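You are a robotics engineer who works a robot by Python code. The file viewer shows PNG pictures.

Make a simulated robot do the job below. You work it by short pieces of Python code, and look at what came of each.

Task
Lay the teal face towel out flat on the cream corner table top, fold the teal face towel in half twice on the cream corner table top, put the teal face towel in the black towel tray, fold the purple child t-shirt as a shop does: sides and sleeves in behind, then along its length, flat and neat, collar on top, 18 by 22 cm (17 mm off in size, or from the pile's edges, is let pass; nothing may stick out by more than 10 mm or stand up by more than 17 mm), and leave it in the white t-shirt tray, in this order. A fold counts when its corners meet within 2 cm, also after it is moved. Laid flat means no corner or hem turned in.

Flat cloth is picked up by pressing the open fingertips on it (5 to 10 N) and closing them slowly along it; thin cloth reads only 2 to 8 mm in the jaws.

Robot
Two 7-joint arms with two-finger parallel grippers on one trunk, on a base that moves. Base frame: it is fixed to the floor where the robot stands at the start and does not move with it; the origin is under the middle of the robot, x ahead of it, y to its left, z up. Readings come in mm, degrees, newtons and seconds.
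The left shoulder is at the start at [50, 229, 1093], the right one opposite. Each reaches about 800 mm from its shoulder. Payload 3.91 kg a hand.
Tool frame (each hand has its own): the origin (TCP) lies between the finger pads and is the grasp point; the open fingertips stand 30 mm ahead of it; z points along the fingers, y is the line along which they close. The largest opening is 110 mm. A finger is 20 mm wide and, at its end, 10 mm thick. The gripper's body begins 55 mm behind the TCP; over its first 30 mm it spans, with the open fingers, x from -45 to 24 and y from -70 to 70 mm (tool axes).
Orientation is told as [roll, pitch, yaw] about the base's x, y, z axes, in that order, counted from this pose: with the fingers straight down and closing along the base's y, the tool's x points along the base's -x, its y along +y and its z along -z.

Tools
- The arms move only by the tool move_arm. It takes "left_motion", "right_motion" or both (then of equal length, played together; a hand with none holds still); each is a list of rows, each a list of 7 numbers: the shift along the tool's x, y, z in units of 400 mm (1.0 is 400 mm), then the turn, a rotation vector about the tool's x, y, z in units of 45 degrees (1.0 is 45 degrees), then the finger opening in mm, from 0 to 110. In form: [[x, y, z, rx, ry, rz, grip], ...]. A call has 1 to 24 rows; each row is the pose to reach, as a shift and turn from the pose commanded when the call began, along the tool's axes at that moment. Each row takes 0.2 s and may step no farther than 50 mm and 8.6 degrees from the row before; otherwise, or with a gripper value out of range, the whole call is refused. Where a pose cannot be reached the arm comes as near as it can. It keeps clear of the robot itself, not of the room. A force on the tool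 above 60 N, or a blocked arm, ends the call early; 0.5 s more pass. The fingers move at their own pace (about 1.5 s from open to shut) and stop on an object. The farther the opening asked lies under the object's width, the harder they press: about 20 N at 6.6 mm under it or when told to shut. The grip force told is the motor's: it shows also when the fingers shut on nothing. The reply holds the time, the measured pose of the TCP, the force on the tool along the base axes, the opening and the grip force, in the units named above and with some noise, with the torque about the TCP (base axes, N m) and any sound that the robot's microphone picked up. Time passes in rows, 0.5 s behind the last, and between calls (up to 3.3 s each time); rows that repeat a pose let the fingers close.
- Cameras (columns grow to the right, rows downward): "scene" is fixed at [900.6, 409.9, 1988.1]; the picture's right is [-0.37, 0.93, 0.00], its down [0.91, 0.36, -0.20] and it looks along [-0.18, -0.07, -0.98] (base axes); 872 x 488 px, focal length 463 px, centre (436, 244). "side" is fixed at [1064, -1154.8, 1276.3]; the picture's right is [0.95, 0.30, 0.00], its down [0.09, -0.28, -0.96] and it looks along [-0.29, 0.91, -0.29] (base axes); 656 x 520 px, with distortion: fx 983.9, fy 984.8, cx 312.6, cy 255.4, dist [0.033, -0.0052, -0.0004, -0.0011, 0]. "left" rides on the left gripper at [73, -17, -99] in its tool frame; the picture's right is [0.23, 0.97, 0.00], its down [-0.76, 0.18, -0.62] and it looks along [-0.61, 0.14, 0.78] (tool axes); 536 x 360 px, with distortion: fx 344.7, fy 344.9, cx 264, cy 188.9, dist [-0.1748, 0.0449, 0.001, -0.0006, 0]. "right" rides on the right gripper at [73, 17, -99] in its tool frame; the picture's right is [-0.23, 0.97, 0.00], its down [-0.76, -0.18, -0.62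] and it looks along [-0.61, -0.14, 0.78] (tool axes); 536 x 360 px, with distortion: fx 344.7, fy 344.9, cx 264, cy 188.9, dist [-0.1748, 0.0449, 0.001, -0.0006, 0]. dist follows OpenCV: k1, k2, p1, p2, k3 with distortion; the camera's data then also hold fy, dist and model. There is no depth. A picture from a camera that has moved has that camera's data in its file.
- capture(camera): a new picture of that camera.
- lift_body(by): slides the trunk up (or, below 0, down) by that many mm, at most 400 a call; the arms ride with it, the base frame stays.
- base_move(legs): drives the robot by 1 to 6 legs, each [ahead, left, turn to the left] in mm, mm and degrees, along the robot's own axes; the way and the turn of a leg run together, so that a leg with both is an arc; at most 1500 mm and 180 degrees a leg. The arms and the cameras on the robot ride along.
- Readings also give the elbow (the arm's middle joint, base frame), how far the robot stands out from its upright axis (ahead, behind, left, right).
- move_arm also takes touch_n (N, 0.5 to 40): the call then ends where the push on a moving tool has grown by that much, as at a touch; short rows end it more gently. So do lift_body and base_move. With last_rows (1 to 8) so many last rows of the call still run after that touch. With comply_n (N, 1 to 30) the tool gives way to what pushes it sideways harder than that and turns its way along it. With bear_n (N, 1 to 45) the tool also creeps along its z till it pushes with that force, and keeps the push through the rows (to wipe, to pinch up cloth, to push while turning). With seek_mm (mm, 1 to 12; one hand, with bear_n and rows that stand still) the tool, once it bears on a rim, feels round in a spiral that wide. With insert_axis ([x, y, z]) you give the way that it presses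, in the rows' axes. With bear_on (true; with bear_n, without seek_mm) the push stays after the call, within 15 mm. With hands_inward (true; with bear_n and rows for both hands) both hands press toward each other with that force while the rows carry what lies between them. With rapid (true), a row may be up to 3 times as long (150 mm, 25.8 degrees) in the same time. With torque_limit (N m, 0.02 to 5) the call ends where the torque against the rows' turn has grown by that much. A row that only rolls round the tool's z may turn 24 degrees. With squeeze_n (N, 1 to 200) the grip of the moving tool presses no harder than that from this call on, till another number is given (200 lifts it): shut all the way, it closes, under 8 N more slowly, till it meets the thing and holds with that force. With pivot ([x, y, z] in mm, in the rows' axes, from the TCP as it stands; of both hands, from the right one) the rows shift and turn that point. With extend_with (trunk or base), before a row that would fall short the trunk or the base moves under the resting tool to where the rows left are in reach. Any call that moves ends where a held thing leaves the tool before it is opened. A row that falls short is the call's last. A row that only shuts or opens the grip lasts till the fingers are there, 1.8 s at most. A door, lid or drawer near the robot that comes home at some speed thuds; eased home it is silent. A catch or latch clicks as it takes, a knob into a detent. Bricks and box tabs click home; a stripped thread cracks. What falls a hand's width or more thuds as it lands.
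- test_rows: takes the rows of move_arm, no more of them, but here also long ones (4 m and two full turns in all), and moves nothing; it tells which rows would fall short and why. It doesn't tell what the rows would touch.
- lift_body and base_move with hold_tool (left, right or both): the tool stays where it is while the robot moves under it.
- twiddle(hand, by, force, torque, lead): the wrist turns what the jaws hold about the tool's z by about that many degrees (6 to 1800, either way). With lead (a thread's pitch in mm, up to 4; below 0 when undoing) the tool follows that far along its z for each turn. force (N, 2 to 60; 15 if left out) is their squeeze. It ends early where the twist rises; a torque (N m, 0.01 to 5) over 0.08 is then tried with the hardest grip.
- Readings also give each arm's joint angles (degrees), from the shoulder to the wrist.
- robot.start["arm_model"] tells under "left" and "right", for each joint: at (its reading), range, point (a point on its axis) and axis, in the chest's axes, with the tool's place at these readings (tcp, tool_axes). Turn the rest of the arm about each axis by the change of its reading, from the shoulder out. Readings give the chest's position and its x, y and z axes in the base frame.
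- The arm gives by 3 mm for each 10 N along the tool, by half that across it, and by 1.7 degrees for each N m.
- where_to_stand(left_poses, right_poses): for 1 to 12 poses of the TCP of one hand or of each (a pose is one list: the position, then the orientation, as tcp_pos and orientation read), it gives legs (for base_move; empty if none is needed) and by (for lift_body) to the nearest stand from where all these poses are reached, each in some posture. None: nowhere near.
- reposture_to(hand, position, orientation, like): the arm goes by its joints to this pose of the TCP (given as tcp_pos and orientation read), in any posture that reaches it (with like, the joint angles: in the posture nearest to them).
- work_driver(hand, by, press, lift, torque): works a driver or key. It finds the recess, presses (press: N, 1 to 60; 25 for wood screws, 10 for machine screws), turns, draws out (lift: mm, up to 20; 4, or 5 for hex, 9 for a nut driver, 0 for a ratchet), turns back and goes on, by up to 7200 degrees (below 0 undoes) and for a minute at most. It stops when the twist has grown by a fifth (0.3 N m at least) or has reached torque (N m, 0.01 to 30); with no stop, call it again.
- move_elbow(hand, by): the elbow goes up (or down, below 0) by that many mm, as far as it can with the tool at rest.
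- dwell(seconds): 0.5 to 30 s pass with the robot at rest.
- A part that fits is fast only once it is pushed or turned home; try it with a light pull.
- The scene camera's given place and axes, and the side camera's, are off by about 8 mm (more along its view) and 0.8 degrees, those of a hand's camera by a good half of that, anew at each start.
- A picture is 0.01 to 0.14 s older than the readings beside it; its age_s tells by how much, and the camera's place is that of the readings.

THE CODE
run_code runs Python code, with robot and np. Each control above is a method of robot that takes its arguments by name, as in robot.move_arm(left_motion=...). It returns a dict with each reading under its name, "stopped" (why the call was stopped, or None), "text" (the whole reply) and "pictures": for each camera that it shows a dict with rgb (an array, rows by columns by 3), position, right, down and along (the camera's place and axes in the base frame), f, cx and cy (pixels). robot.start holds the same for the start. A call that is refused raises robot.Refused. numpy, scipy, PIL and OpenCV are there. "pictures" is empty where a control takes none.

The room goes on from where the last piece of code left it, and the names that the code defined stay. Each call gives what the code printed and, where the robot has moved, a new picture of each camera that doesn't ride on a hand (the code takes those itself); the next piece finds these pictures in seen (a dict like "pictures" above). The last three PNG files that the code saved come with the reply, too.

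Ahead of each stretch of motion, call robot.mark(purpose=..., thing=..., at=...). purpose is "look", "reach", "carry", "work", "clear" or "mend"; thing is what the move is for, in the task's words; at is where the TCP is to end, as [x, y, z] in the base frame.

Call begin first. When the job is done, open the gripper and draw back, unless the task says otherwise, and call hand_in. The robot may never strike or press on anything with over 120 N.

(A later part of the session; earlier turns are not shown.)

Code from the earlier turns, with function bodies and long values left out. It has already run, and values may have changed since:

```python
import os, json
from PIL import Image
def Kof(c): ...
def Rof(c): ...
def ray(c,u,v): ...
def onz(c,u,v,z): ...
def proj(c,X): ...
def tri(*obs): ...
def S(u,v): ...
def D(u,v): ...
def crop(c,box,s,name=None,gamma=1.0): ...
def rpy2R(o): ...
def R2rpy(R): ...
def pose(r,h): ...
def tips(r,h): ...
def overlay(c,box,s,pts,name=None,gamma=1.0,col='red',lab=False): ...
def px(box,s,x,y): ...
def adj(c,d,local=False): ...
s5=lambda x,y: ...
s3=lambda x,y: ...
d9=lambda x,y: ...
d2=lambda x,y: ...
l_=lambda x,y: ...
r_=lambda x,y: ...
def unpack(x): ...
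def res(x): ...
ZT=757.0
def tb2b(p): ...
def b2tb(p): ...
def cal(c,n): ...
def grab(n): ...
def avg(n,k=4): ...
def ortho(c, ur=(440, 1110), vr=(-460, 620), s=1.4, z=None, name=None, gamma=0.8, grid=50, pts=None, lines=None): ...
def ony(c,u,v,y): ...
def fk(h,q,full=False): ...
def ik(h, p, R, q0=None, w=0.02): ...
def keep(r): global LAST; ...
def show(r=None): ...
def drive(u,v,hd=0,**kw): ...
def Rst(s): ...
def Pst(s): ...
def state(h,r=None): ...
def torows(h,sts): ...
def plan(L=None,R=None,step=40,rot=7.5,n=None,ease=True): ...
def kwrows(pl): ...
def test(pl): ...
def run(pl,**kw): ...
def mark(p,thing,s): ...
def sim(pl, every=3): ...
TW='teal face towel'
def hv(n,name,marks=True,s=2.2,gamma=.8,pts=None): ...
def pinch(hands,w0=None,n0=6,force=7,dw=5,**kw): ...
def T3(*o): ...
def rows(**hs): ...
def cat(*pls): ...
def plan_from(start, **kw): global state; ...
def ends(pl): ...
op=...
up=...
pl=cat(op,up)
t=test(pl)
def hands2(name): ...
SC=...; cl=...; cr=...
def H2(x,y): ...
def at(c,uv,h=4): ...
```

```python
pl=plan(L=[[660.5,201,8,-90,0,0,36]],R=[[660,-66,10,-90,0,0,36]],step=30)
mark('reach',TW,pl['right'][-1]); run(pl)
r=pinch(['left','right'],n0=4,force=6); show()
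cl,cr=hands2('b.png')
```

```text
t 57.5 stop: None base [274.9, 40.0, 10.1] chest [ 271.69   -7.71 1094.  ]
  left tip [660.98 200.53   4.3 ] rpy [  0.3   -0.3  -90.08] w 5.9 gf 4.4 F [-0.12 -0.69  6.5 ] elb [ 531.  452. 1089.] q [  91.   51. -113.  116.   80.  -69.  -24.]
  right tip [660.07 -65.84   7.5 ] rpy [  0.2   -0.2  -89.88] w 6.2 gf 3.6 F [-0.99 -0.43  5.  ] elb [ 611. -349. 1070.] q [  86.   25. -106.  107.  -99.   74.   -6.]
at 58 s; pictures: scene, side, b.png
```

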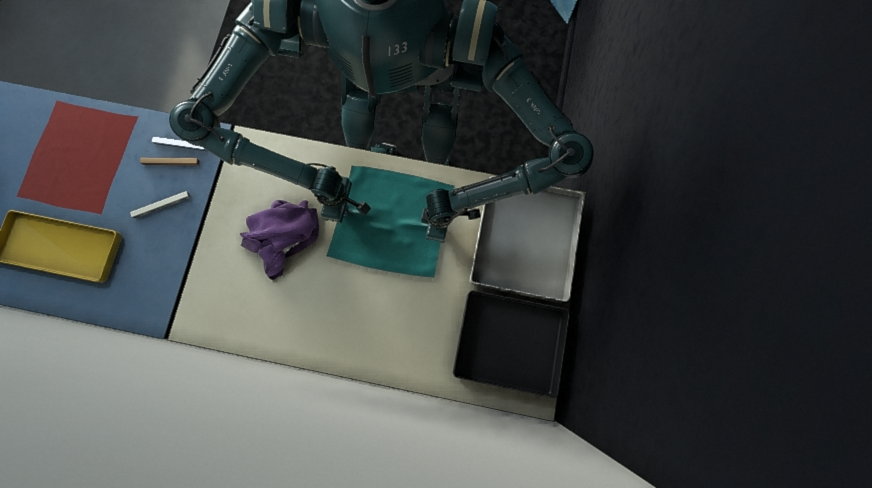

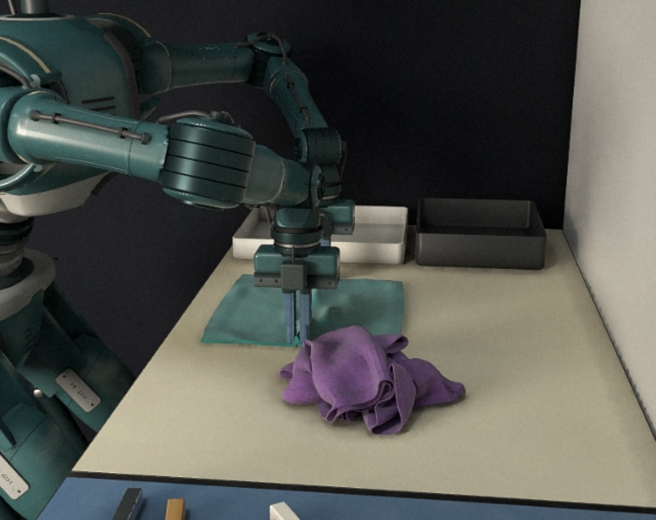

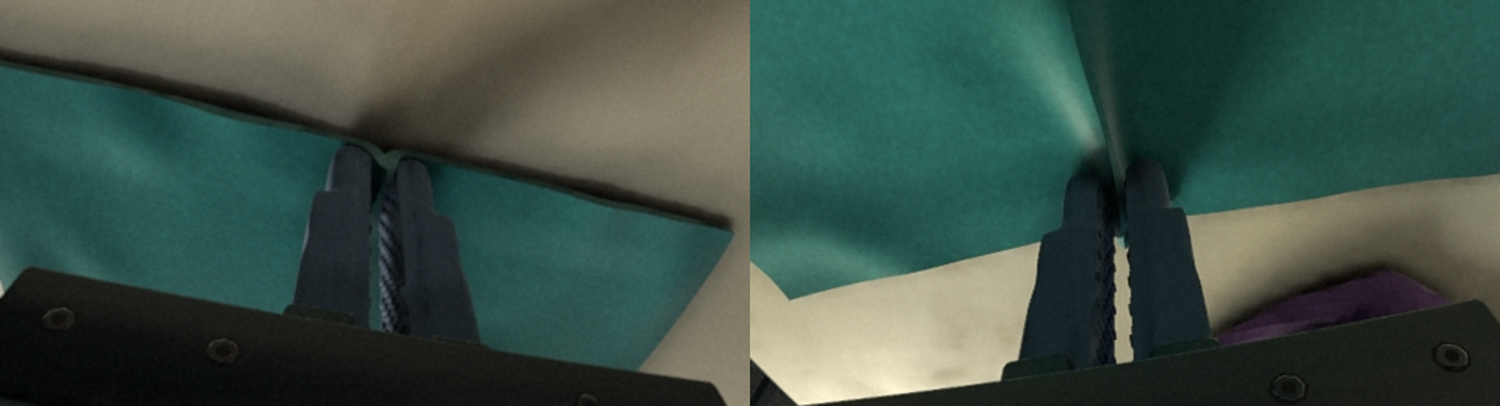

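```python
prof=[(660,70),(668,135),(720,162),(785,158)]
pl=plan(L=[[u,202,h,-90,0,0,0] for u,h in prof],R=[[u,-67,h+2,-90,0,0,0] for u,h in prof],step=28)
t=test(pl)
if 'every row' in t['text']:
    mark('work',TW,pl['right'][-1]); run(pl); show()
    cl,cr=hands2('b.png'); SD=grab('side'); crop(SD,(320,150,460,340),4,'a.png',.8)
```

```text
11 rows; every row is in reach
t 60.2 stop: None base [274.9, 40.0, 10.1] chest [ 271.95   -7.35 1092.7 ]
  left tip [785.09 202.27 155.  ] rpy [ -0.2    0.1  -90.08] w 5.9 gf 3.7 F [-0.18  0.13 -0.1 ] elb [ 566.  407. 1146.] q [ 103.   40. -102.   88.  100.  -87.  -43.]
  right tip [785.26 -67.99 157.3 ] rpy [ -0.2    0.1  -90.18] w 6.2 gf 3.3 F [-0.05  0.82  0.1 ] elb [ 619. -318. 1135.] q [ 99.  19. -95.  80. -81.  89. -30.]
at 63 s; pictures: scene, side, b.png, a.png
```

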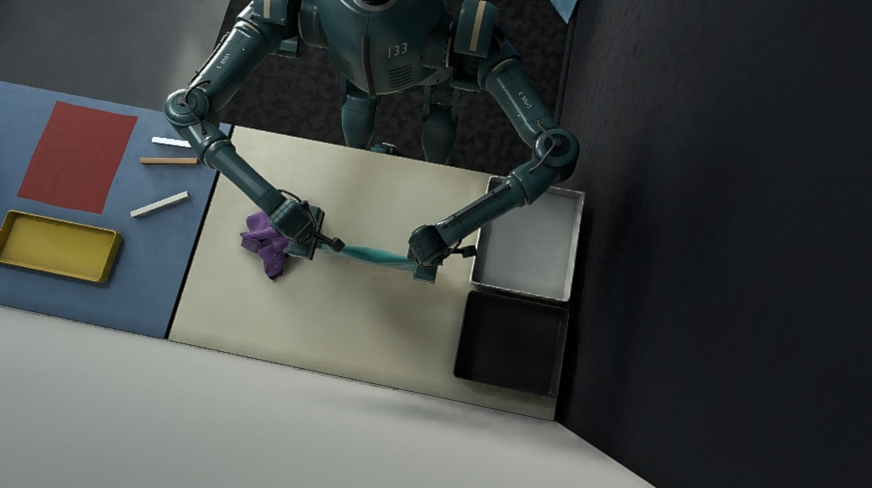

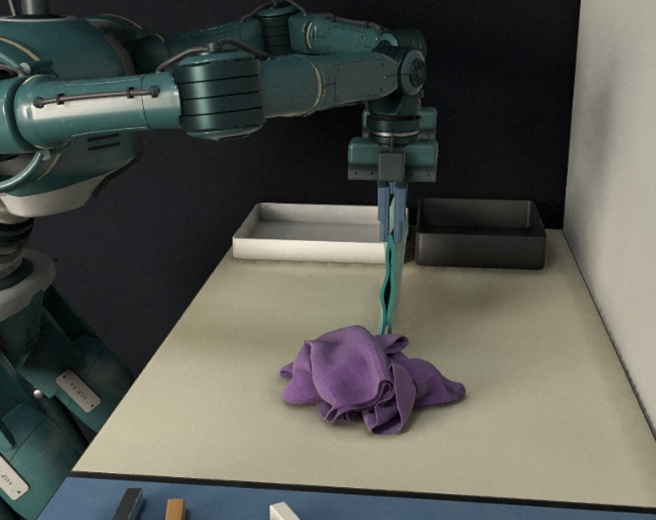

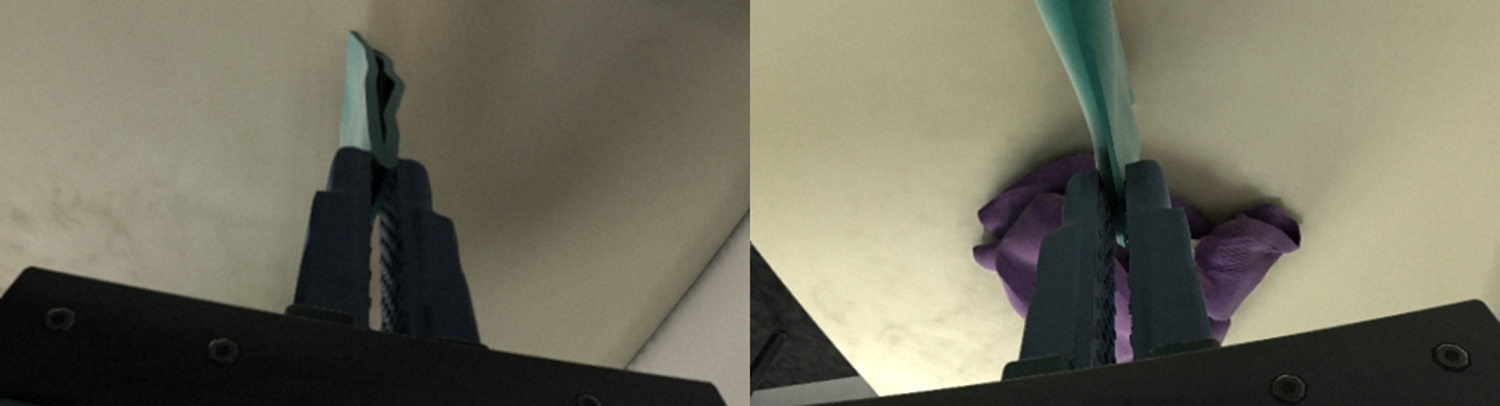

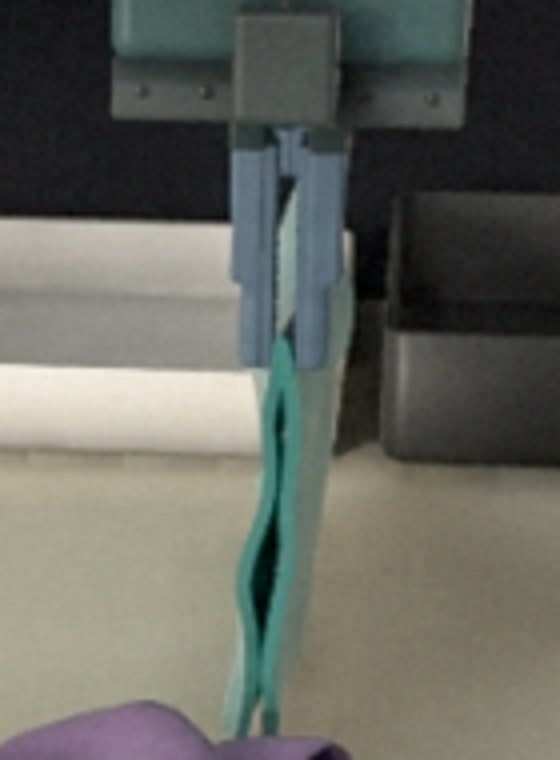

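```python
prof=[(745,139,4),(705,108,8),(660,60,12),(622,26,13),(600,13,12)]
pl=plan(L=[[u,202,h,-90,t,0,0] for u,h,t in prof],R=[[u,-67,h+2,-90,t,0,0] for u,h,t in prof],step=24)
t=test(pl)
if 'every row' in t['text']:
    mark('work',TW,pl['right'][-1]); run(pl); show()
    cl,cr=hands2('b.png'); SC=avg('scene',2); ortho(SC,(540,800),(-120,260),2,grid=20,gamma=.7,name='a.png')
```

```text
12 rows; every row is in reach
t 65.5 stop: None base [274.9, 40.0, 10.1] chest [ 271.95   -7.35 1092.5 ]
  left tip [600.29 201.78  14.16] rpy [ 12.    -0.1  -89.98] w 5.9 gf 2.9 F [0.12 0.08 0.7 ] elb [ 495.  480. 1085.] q [  90.   59. -117.  138.   57.  -71.   -4.]
  right tip [600.02 -67.26  14.97] rpy [ 12.1   -0.1  -89.78] w 5.9 gf 2.9 F [0.46 0.83 0.6 ] elb [ 611. -350. 1072.] q [  87.   25. -111.  128. -117.   78.   18.]
at 65 s; pictures: scene, side, b.png, a.png
```

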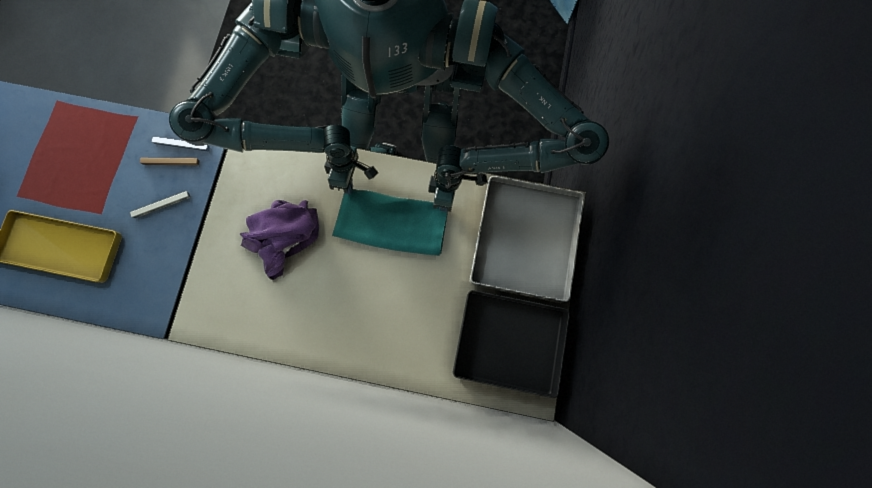

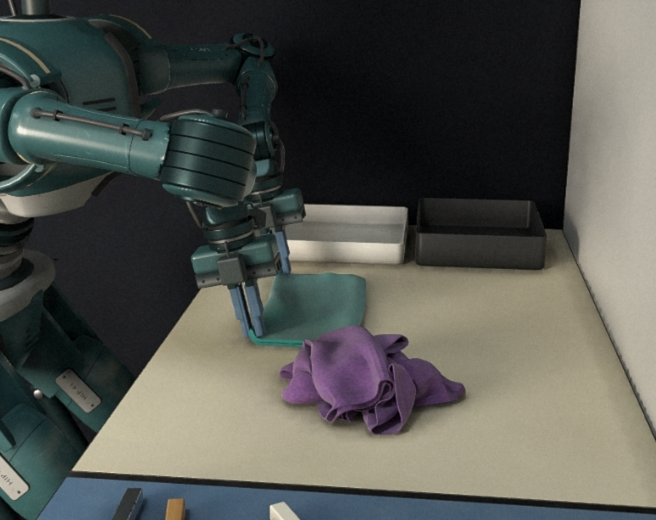

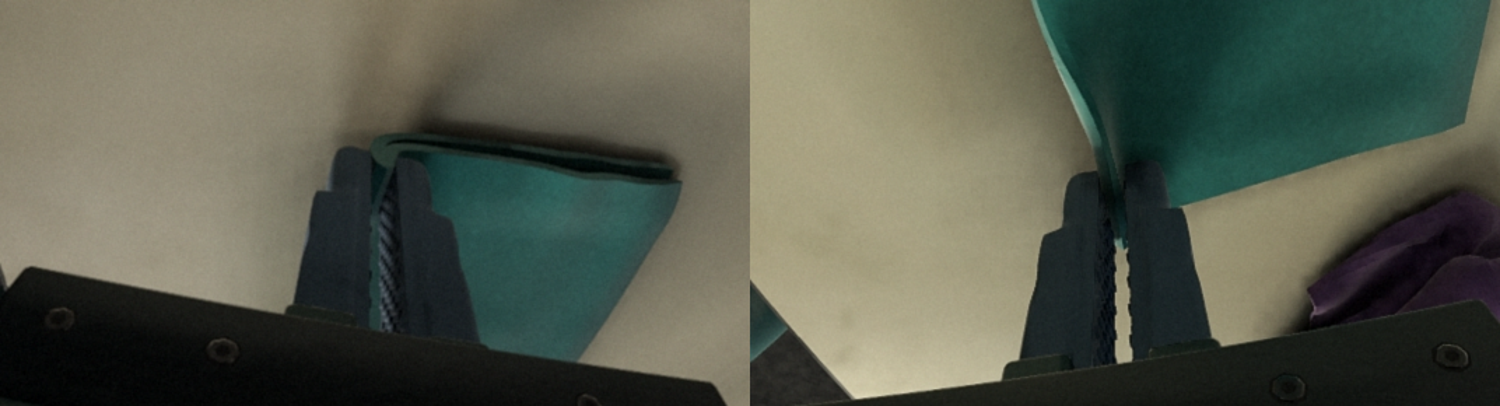

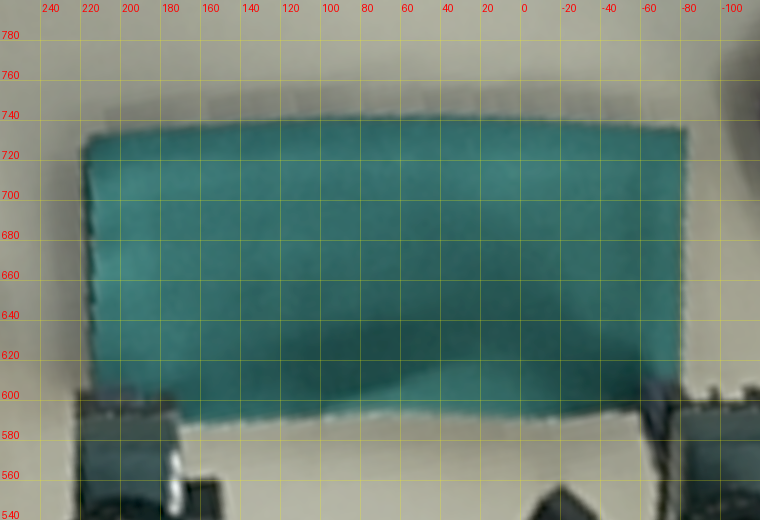

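```python
op=rows(left=[[598,202,14,-90,11,0,14],[594,202,16,-90,9,0,26],[590,202,23,-90,6,0,34],[590,202,38,-90,3,0,38]],
        right=[[598,-67,15,-90,11,0,14],[594,-67,17,-90,9,0,26],[590,-67,24,-90,8,0,34],[590,-67,39,-90,7,0,38]])
up=plan_from(ends(op),L=[[630,200,70,-115,0,0,42],[705,165,75,-165,-6,0,44],[729,67,70,-180,-7,0,44]],R=[[596,-55,70,-65,7,0,42],[598,-5,75,-15,7,0,44],[601,67,70,0,7,0,44]])
pl=cat(op,up); t=test(pl)
if 'every row' in t['text']:
    mark('reach',TW,pl['right'][-1]); run(pl); show()
    cl,cr=hands2('b.png')
```

```text
18 rows; every row is in reach
t 69.5 stop: None base [274.9, 40.0, 10.1] chest [ 272.05   -7.37 1092.3 ]
  left tip [728.98  66.16  69.22] rpy [  -0.3    -7.   -179.78] w 44.9 gf 0.0 F [-0.06  0.21  0.  ] elb [ 614.  323. 1107.] q [  94.   23. -104.   89.  100.  -81. -116.]
  right tip [601.4   67.16  69.93] rpy [-0.1  -7.1  -0.08] w 41.7 gf 0.0 F [-0.64 -0.19  0.1 ] elb [ 631. -218. 1118.] q [  96.    0. -103.  106.  -95.   78.  -73.]
at 69 s; pictures: scene, side, b.png
```

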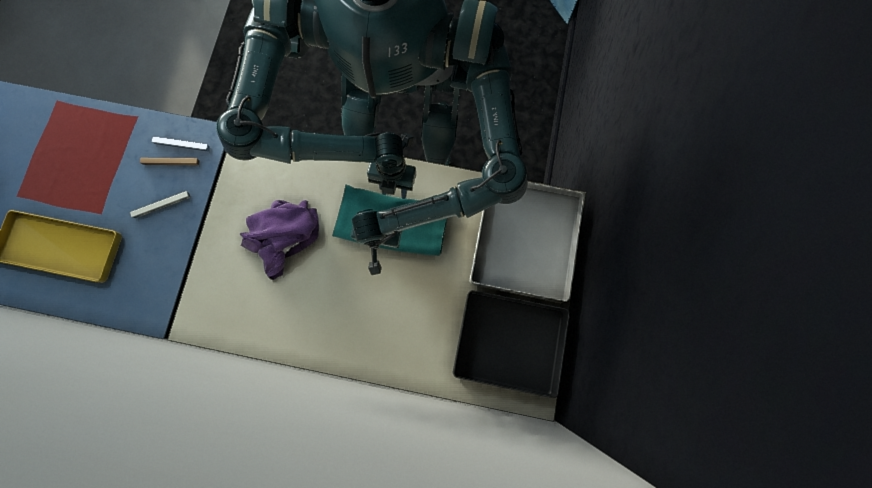

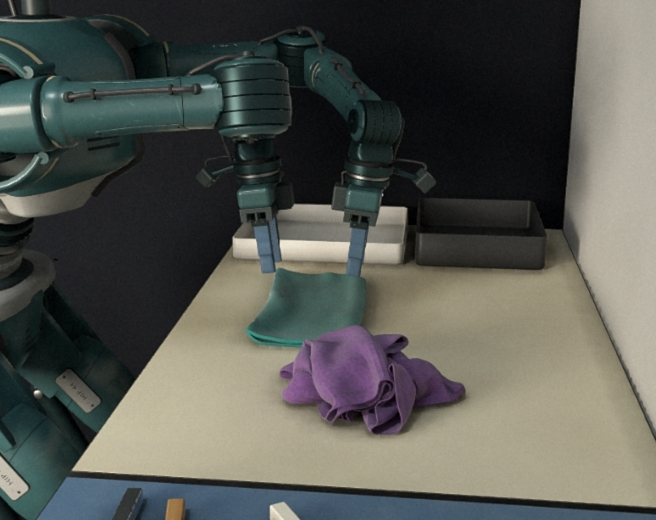

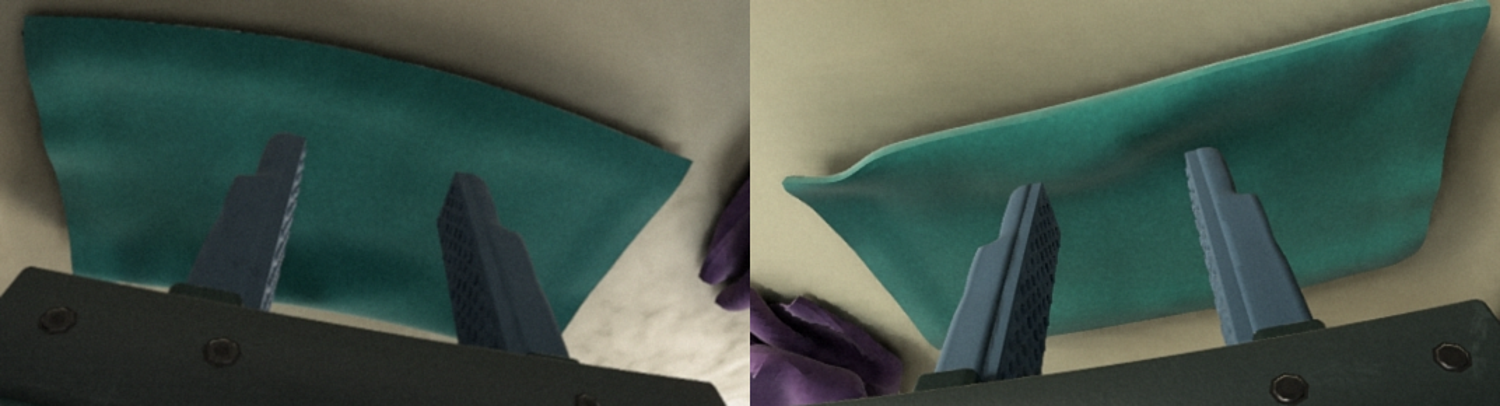

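```python
SC=grab('scene'); SD=grab('side')
for h in (6,10,18):
  print(h,'L',at(cl,H2(25,17),h),at(cl,H2(692,161),h),at(cl,H2(380,56),h),'R',at(cr,H2(784,181),h),at(cr,H2(1490,4),h),at(cr,H2(1110,92),h))
print(T3((cr,*H2(784,181)),(SD,247.5,328)),T3((cr,*H2(1490,4)),(SD,277,269)))
ortho(SC,(540,800),(-120,260),2,grid=20,gamma=.7,name='a.png',z=ZT+8)
```

```text
6 L [732.6 215.6] [738.42 -79.56] [744.04  71.93] R [597.27 -94.6 ] [590.05 220.27] [597.9  66.2]
10 L [734.39 212.76] [740.08 -75.96] [745.57  72.22] R [595.45 -90.64] [588.39 217.26] [596.07  66.6 ]
18 L [737.96 207.08] [743.39 -68.78] [748.64  72.8 ] R [591.81 -82.72] [585.07 211.24] [592.4  67.4]
(array([591.49, -76.29,  24.27]), [2.5, 2.5]) (array([587.12, 213.4 ,  16.5 ]), [1.4, 1.4])
at 69 s; pictures: a.png
```

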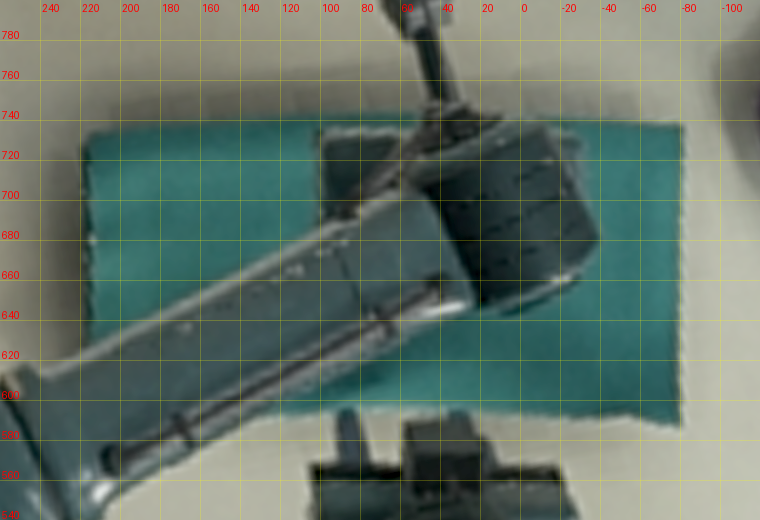

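```python
pl=plan(L=[[728,68,13,-180,-5,0,44]],R=[[608,67,16,0,5,0,44]],step=30)
t=test(pl)
if 'every row' in t['text']:
    mark('reach',TW,pl['right'][-1]); run(pl)
    r=pinch(['left','right'],n0=5,force=8); show()
    cl,cr=hands2('b.png')
```

```text
3 rows; every row is in reach
t 74.1 stop: None base [274.9, 40.0, 10.1] chest [ 271.11   -7.5  1091.4 ]
  left tip [727.96  68.33   7.81] rpy [  0.    -4.9  179.92] w 10.1 gf 19.3 F [-1.19  0.72  7.8 ] elb [ 616.  321. 1078.] q [  89.   22. -108.   88.   94.  -74. -115.]
  right tip [608.72  67.23   9.91] rpy [ 0.3  -4.8  -0.38] w 8.6 gf 15.3 F [-0.05 -0.3   7.  ] elb [ 633. -216. 1080.] q [  89.   -0. -108.  101. -100.   73.  -76.]
at 74 s; pictures: scene, side, b.png
```

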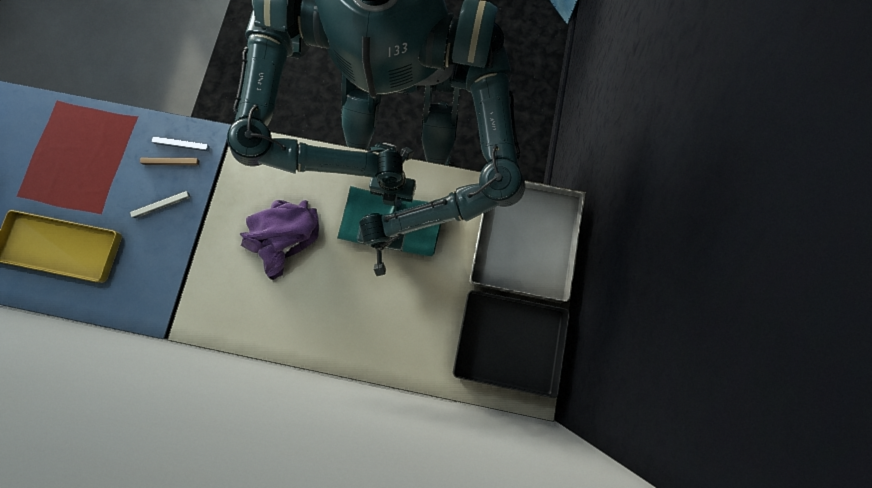

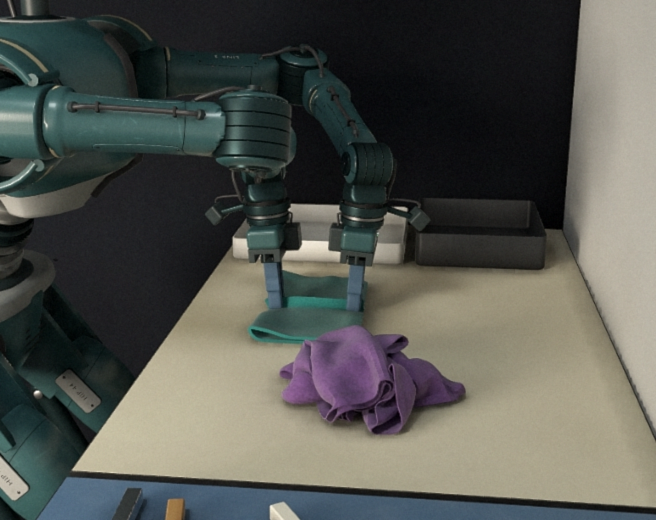

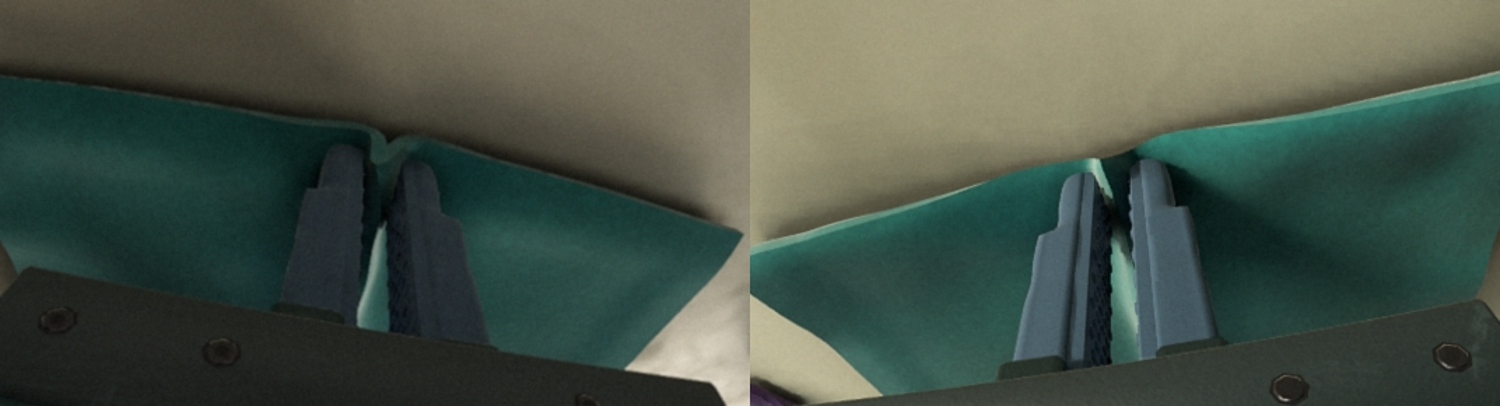

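```python
prof=[(67,70),(72,135),(100,162),(140,162)]
pl=plan(L=[[729,v+1,h,-180,-5,0,0] for v,h in prof],R=[[608,v,h+2,0,5,0,0] for v,h in prof],step=28)
t=test(pl)
if 'every row' in t['text']:
    mark('work',TW,pl['right'][-1]); run(pl); show()
    cl,cr=hands2('b.png'); SD=grab('side'); crop(SD,(240,150,400,340),4,'a.png',.8)
```

```text
9 rows; every row is in reach
t 76.4 stop: None base [274.9, 40.0, 10.1] chest [ 272.15   -7.39 1093.1 ]
  left tip [728.77 141.94 157.92] rpy [  0.2   -5.2  179.92] w 9.0 gf 16.7 F [-1.07 -0.31 -0.2 ] elb [ 578.  389. 1147.] q [ 103.   36. -100.   97.  104.  -89. -121.]
  right tip [608.17 140.08 160.91] rpy [-0.4  -5.    0.12] w 8.2 gf 15.1 F [ 0.43  0.13 -0.1 ] elb [ 616. -158. 1156.] q [102. -11. -92.  89. -83.  87. -81.]
at 78 s; pictures: scene, side, b.png, a.png
```

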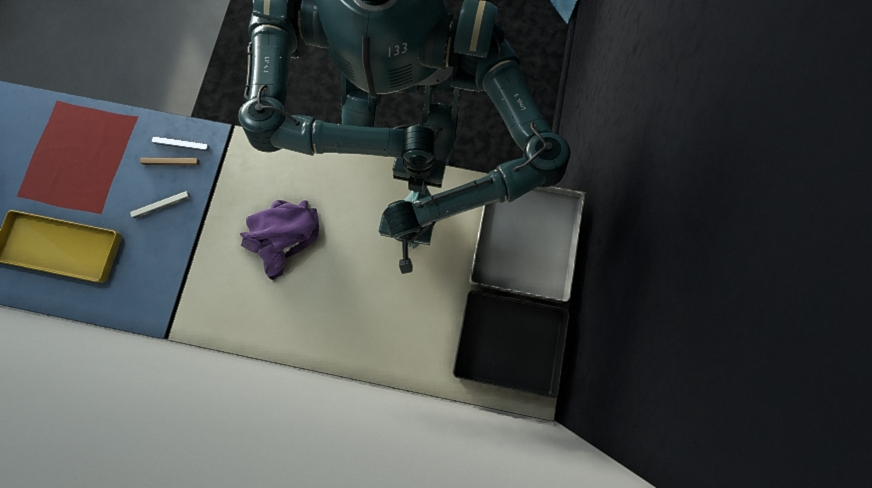

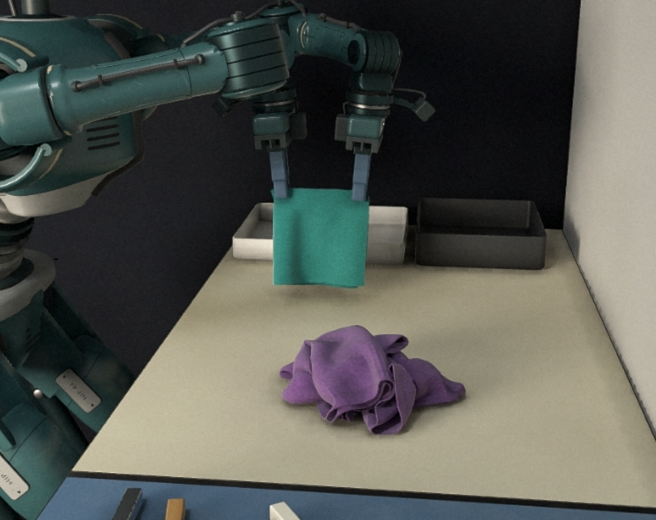

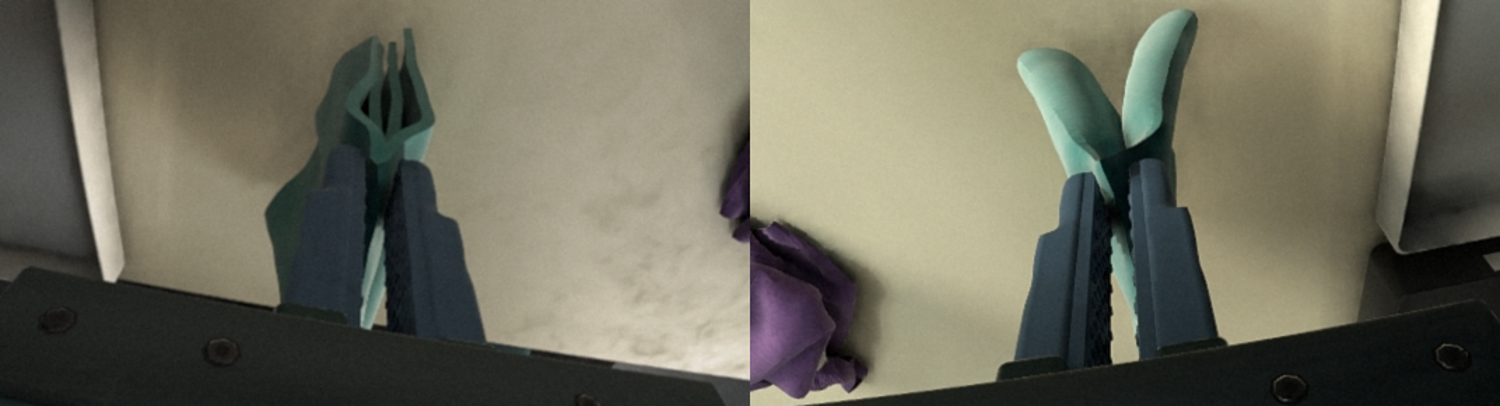

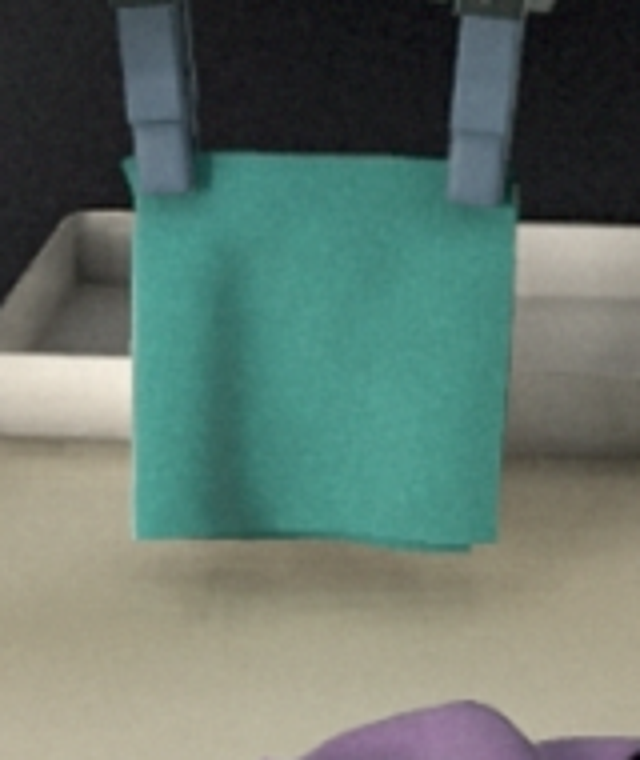

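```python
prof=[(112,139,2),(62,113,5),(2,60,9),(-40,29,10),(-58,19,10)]
pl=plan(L=[[729,v+1,h,-180,-5,t,0] for v,h,t in prof],R=[[608,v,h+3,0,5,t,0] for v,h,t in prof],step=24)
t=test(pl)
if 'every row' in t['text']:
    mark('work',TW,pl['right'][-1]); run(pl); show()
    cl,cr=hands2('b.png'); SC=avg('scene',2); ortho(SC,(560,780),(-100,140),3,grid=20,gamma=.7,name='a.png',z=ZT+12)
```

```text
12 rows; every row is in reach
t 81.2 stop: None base [274.9, 40.0, 10.1] chest [ 271.97   -7.25 1092.8 ]
  left tip [728.7  -56.82  18.46] rpy [ -10.     -4.9  -179.38] w 9.0 gf 16.3 F [-2.35  1.04  2.1 ] elb [ 627.  168. 1075.] q [  88.   -6. -108.   63.   97.  -85. -111.]
  right tip [608.07 -56.91  21.19] rpy [10.3  -4.9  -0.38] w 8.2 gf 14.8 F [2.63 1.05 0.8 ] elb [ 596. -384. 1081.] q [  89.   32. -110.  125. -109.   64.  -82.]
at 84 s; pictures: scene, side, b.png, a.png
```

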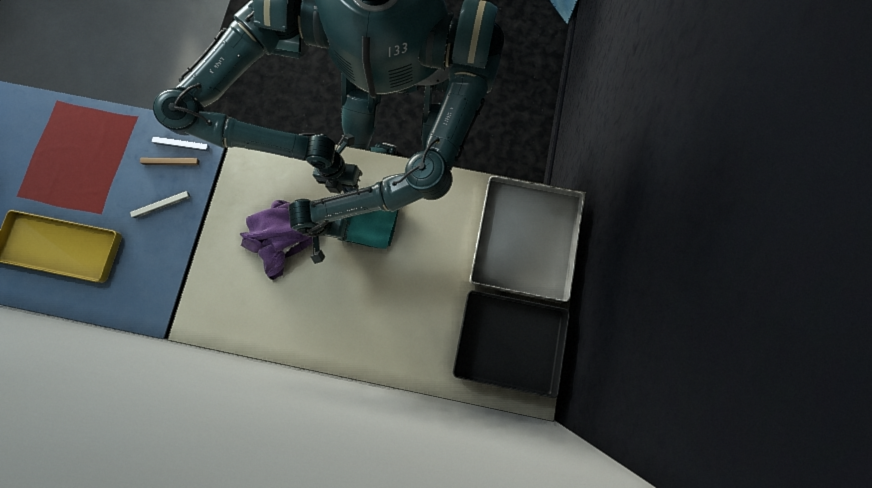

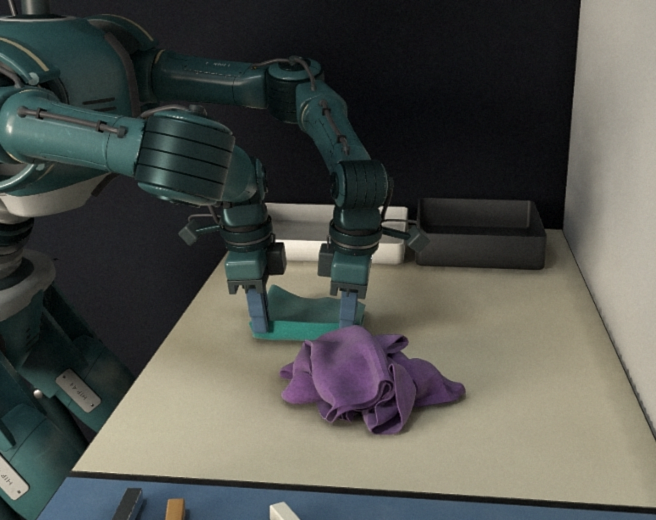

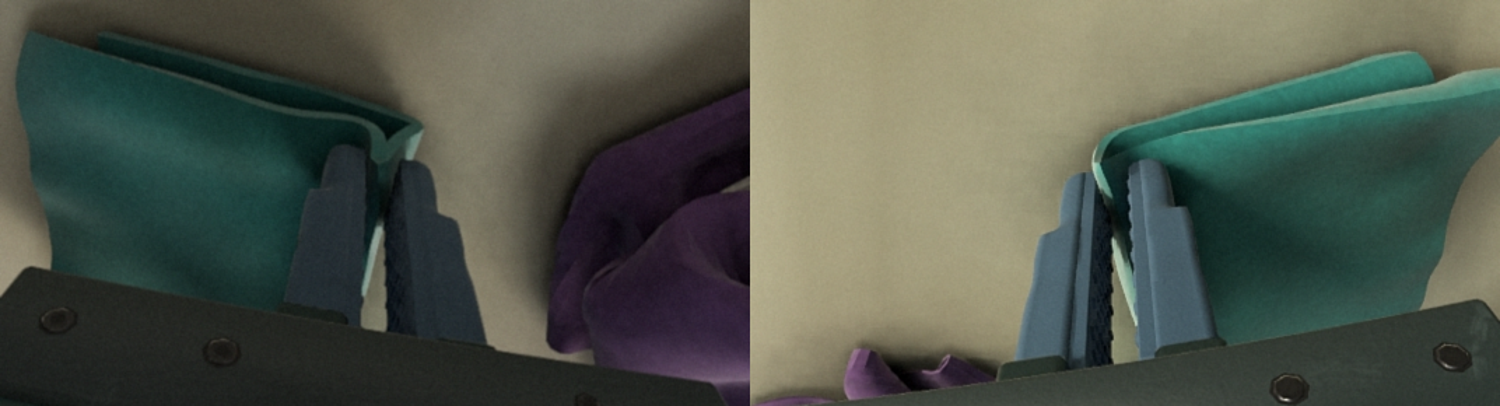

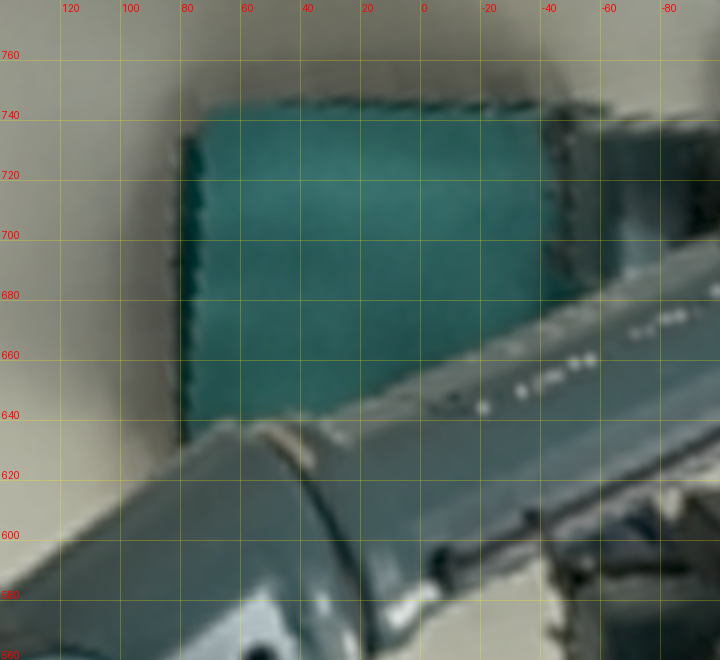

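```python
op=rows(left=[[729,-58,19,-180,-5,10,18],[729,-61,21,-180,-5,10,30],[729,-65,29,-180,-5,10,40],[729,-65,45,-180,-4,10,46]],
        right=[[608,-59,22,0,5,10,18],[608,-62,24,0,5,10,30],[608,-66,32,0,5,10,40],[606,-67,48,0,5,9,44]])
up=plan_from(ends(op),L=[[720,-62,75,-180,-2,10,50],[670,-55,75,-180,0,12,50]],R=[[590,-130,130,-10,0,3,44],[590,-270,170,-25,0,0,44]])
pl=cat(op,up); t=test(pl)
if 'every row' in t['text']:
    mark('clear',TW,pl['right'][-1]); run(pl); show()
    cl=hv('left','b.png',s=2); SD=avg('side',2); crop(SD,(230,260,390,360),6,'a.png',.8)
```

```text
12 rows; every row is in reach
t 87.3 stop: None base [274.9, 40.0, 10.1] chest [ 272.05   -7.37 1093.1 ]
  left tip [669.18 -55.6   74.85] rpy [-11.9    0.3  179.92] w 49.9 gf 0.1 F [-0.02 -0.1   0.3 ] elb [ 630.  188. 1123.] q [  96.   -3. -106.   85.   97.  -87.  -94.]
  right tip [ 590.02 -270.24  169.5 ] rpy [  0.2   -0.1  -24.88] w 44.1 gf 0.1 F [-0.3   0.05 -0.1 ] elb [ 430. -525. 1132.] q [ 112.   72. -102.  134.  -79.   92.  -93.]
at 87 s; pictures: scene, side, b.png, a.png
```

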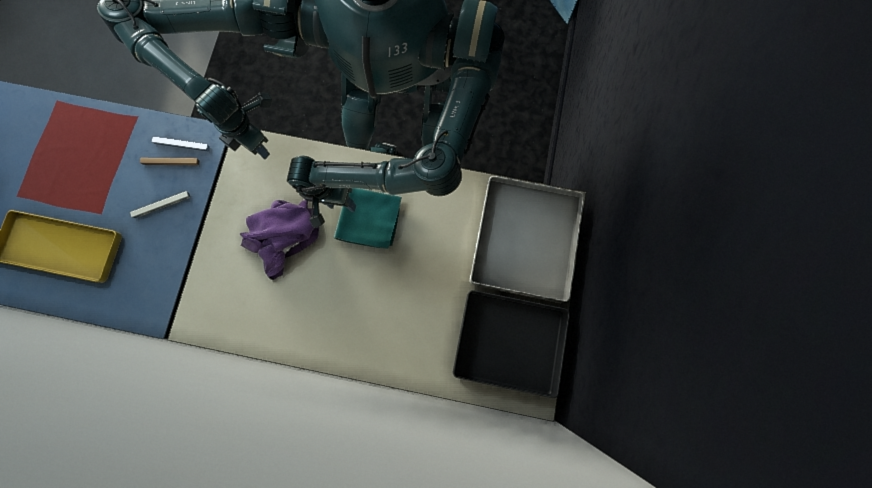

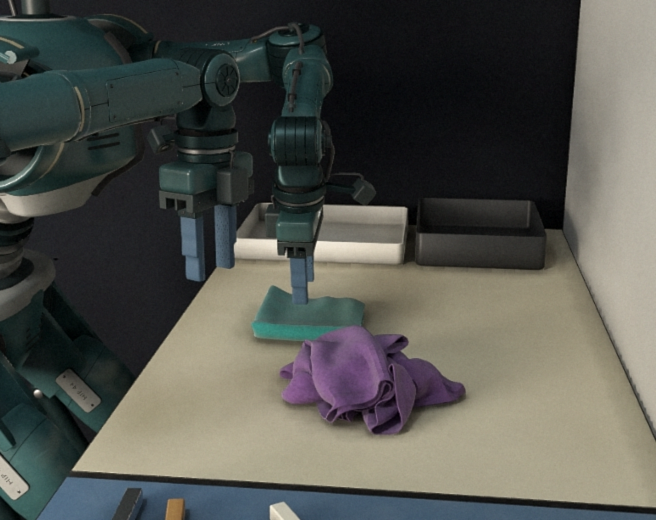

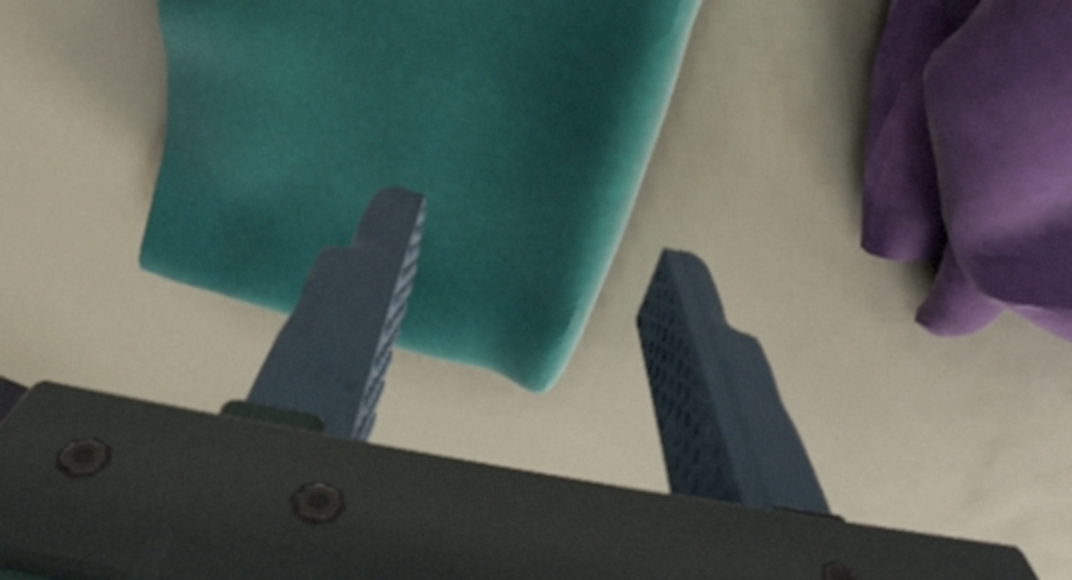

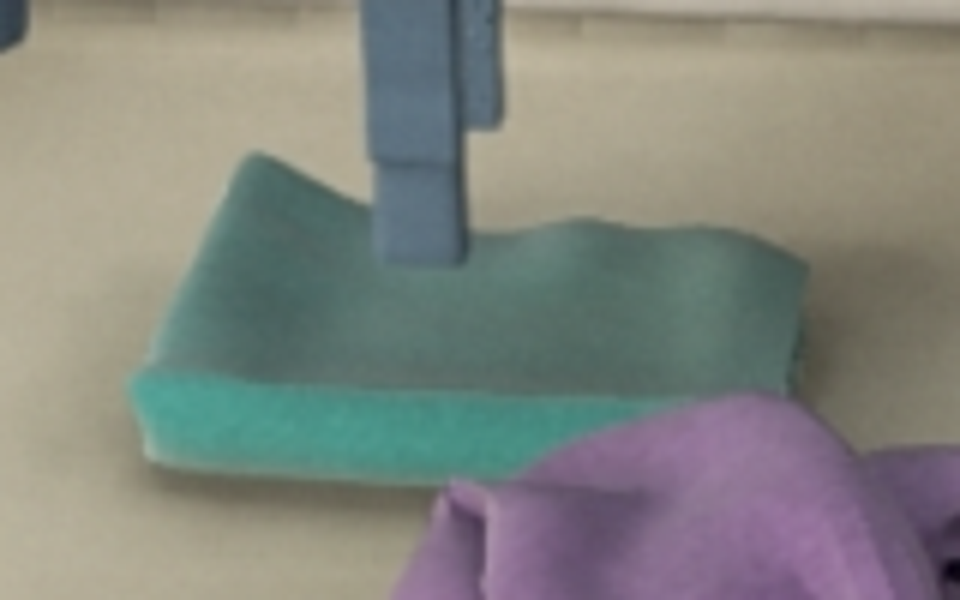

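```python
import glob
fs=sorted(glob.glob('pics/*_left.json')); print(fs[-5:]); print(open(fs[-3]).read()[:400])
def loadpic(f,n):
    j=json.load(open(f)); j={k:(np.array(v) if isinstance(v,list) else v) for k,v in j.items()}; j['rgb']=np.array(Image.open(f.replace('.json','.png')).convert('RGB')); return cal(j,n)
cl0=loadpic(fs[-3],'left'); cr0=loadpic(sorted(glob.glob('pics/*_right.json'))[-1],'right')
SC=avg('scene',3)
print('bottom corner',at(cl0,H2(98,33),4),'top corner',[at(cl0,H2(27,31),h) for h in(14,18,22)])
print('top corner tri',T3((cl0,*H2(27,31)),(SD,*px((230,260),6,808,265))))
print('near bottom end',at(cr0,H2(1420,54),8))
print('near top end',T3((cl,*px((0,0),2,141,266)),(SD,*px((230,260),6,255,152))))
print('spine near',T3((cl,*px((0,0),2,541,391)),(SD,*px((230,260),6,130,380))))
ortho(SC,(560,780),(-100,140),3,grid=20,gamma=.7,name='a.png',z=ZT+12)
```

```text
['pics/107_left.json', 'pics/112_left.json', 'pics/118_left.json', 'pics/125_left.json', 'pics/126_left.json']
{"position": [810.3, 85.7, 897.7], "right": [0.3886, -0.9022, -0.1873], "down": [-0.6432, -0.4111, 0.646], "along": [-0.6599, -0.1306, -0.7399], "f": 344.7, "cx": 264.0, "cy": 188.9, "fy": 344.9, "dist": [-0.1748, 0.0449, 0.001, -0.0006, 0], "model": "radial", "age_s": 0.086}
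bottom corner [745.92  48.38] top corner [array([745.59,  68.77]), array([747.57,  64.8 ]), array([749.54,  60.82])]
top corner tri (array([744.54,  69.5 ,  13.89]), [0.9, 0.9])
near bottom end [595.19  54.59]
near top end (array([602.45,  81.09,  34.51]), [0.5, 0.5])
spine near (array([597.28, -62.52,  26.8 ]), [1.0, 1.0])
at 87 s; pictures: a.png
```

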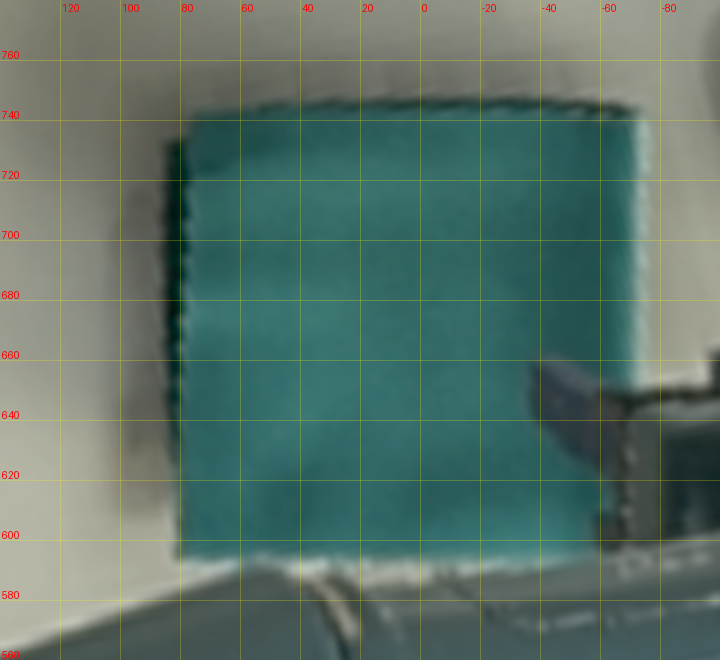

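```python
a=plan(L=[[668,-58,55,-120,0,3,80],[668,-60,36,-90,0,0,90]])
b=rows(left=[[668,-61,27,-90,0,0,90],[668,-63,23,-90,0,0,90],[668,-69,22,-90,0,0,90],[668,-75,21,-90,0,0,90],[668,-81,19,-90,0,0,90],[668,-86,16,-90,0,0,90],[668,-88,14,-90,0,0,90]])
pl=cat(a,b); t=test(pl)
if 'every row' in t['text']:
    mark('mend',TW,pl['left'][-1]); run(pl); show()
    cl=hv('left','b.png',s=1.6); SC=avg('scene',2); ortho(SC,(560,780),(-120,120),3,grid=20,gamma=.7,name='a.png',z=ZT+12)
```

```text
21 rows; every row is in reach
t 91.9 stop: None base [274.9, 40.0, 10.1] chest [ 272.05   -7.37 1092.9 ]
  left tip [668.31 -87.73  13.7 ] rpy [ -0.1    0.1  -90.28] w 90.1 gf 0.1 F [0.04 0.2  1.  ] elb [ 632.  192. 1091.] q [  91.   -2. -110.   85.   93.  -70.   -4.]
  right tip [ 590.02 -270.19  169.5 ] rpy [  0.1   -0.1  -24.88] w 44.1 gf 0.1 F [-0.38  0.17 -0.1 ] elb [ 430. -525. 1132.] q [ 112.   72. -102.  134.  -79.   92.  -93.]
at 92 s; pictures: scene, side, b.png, a.png
```

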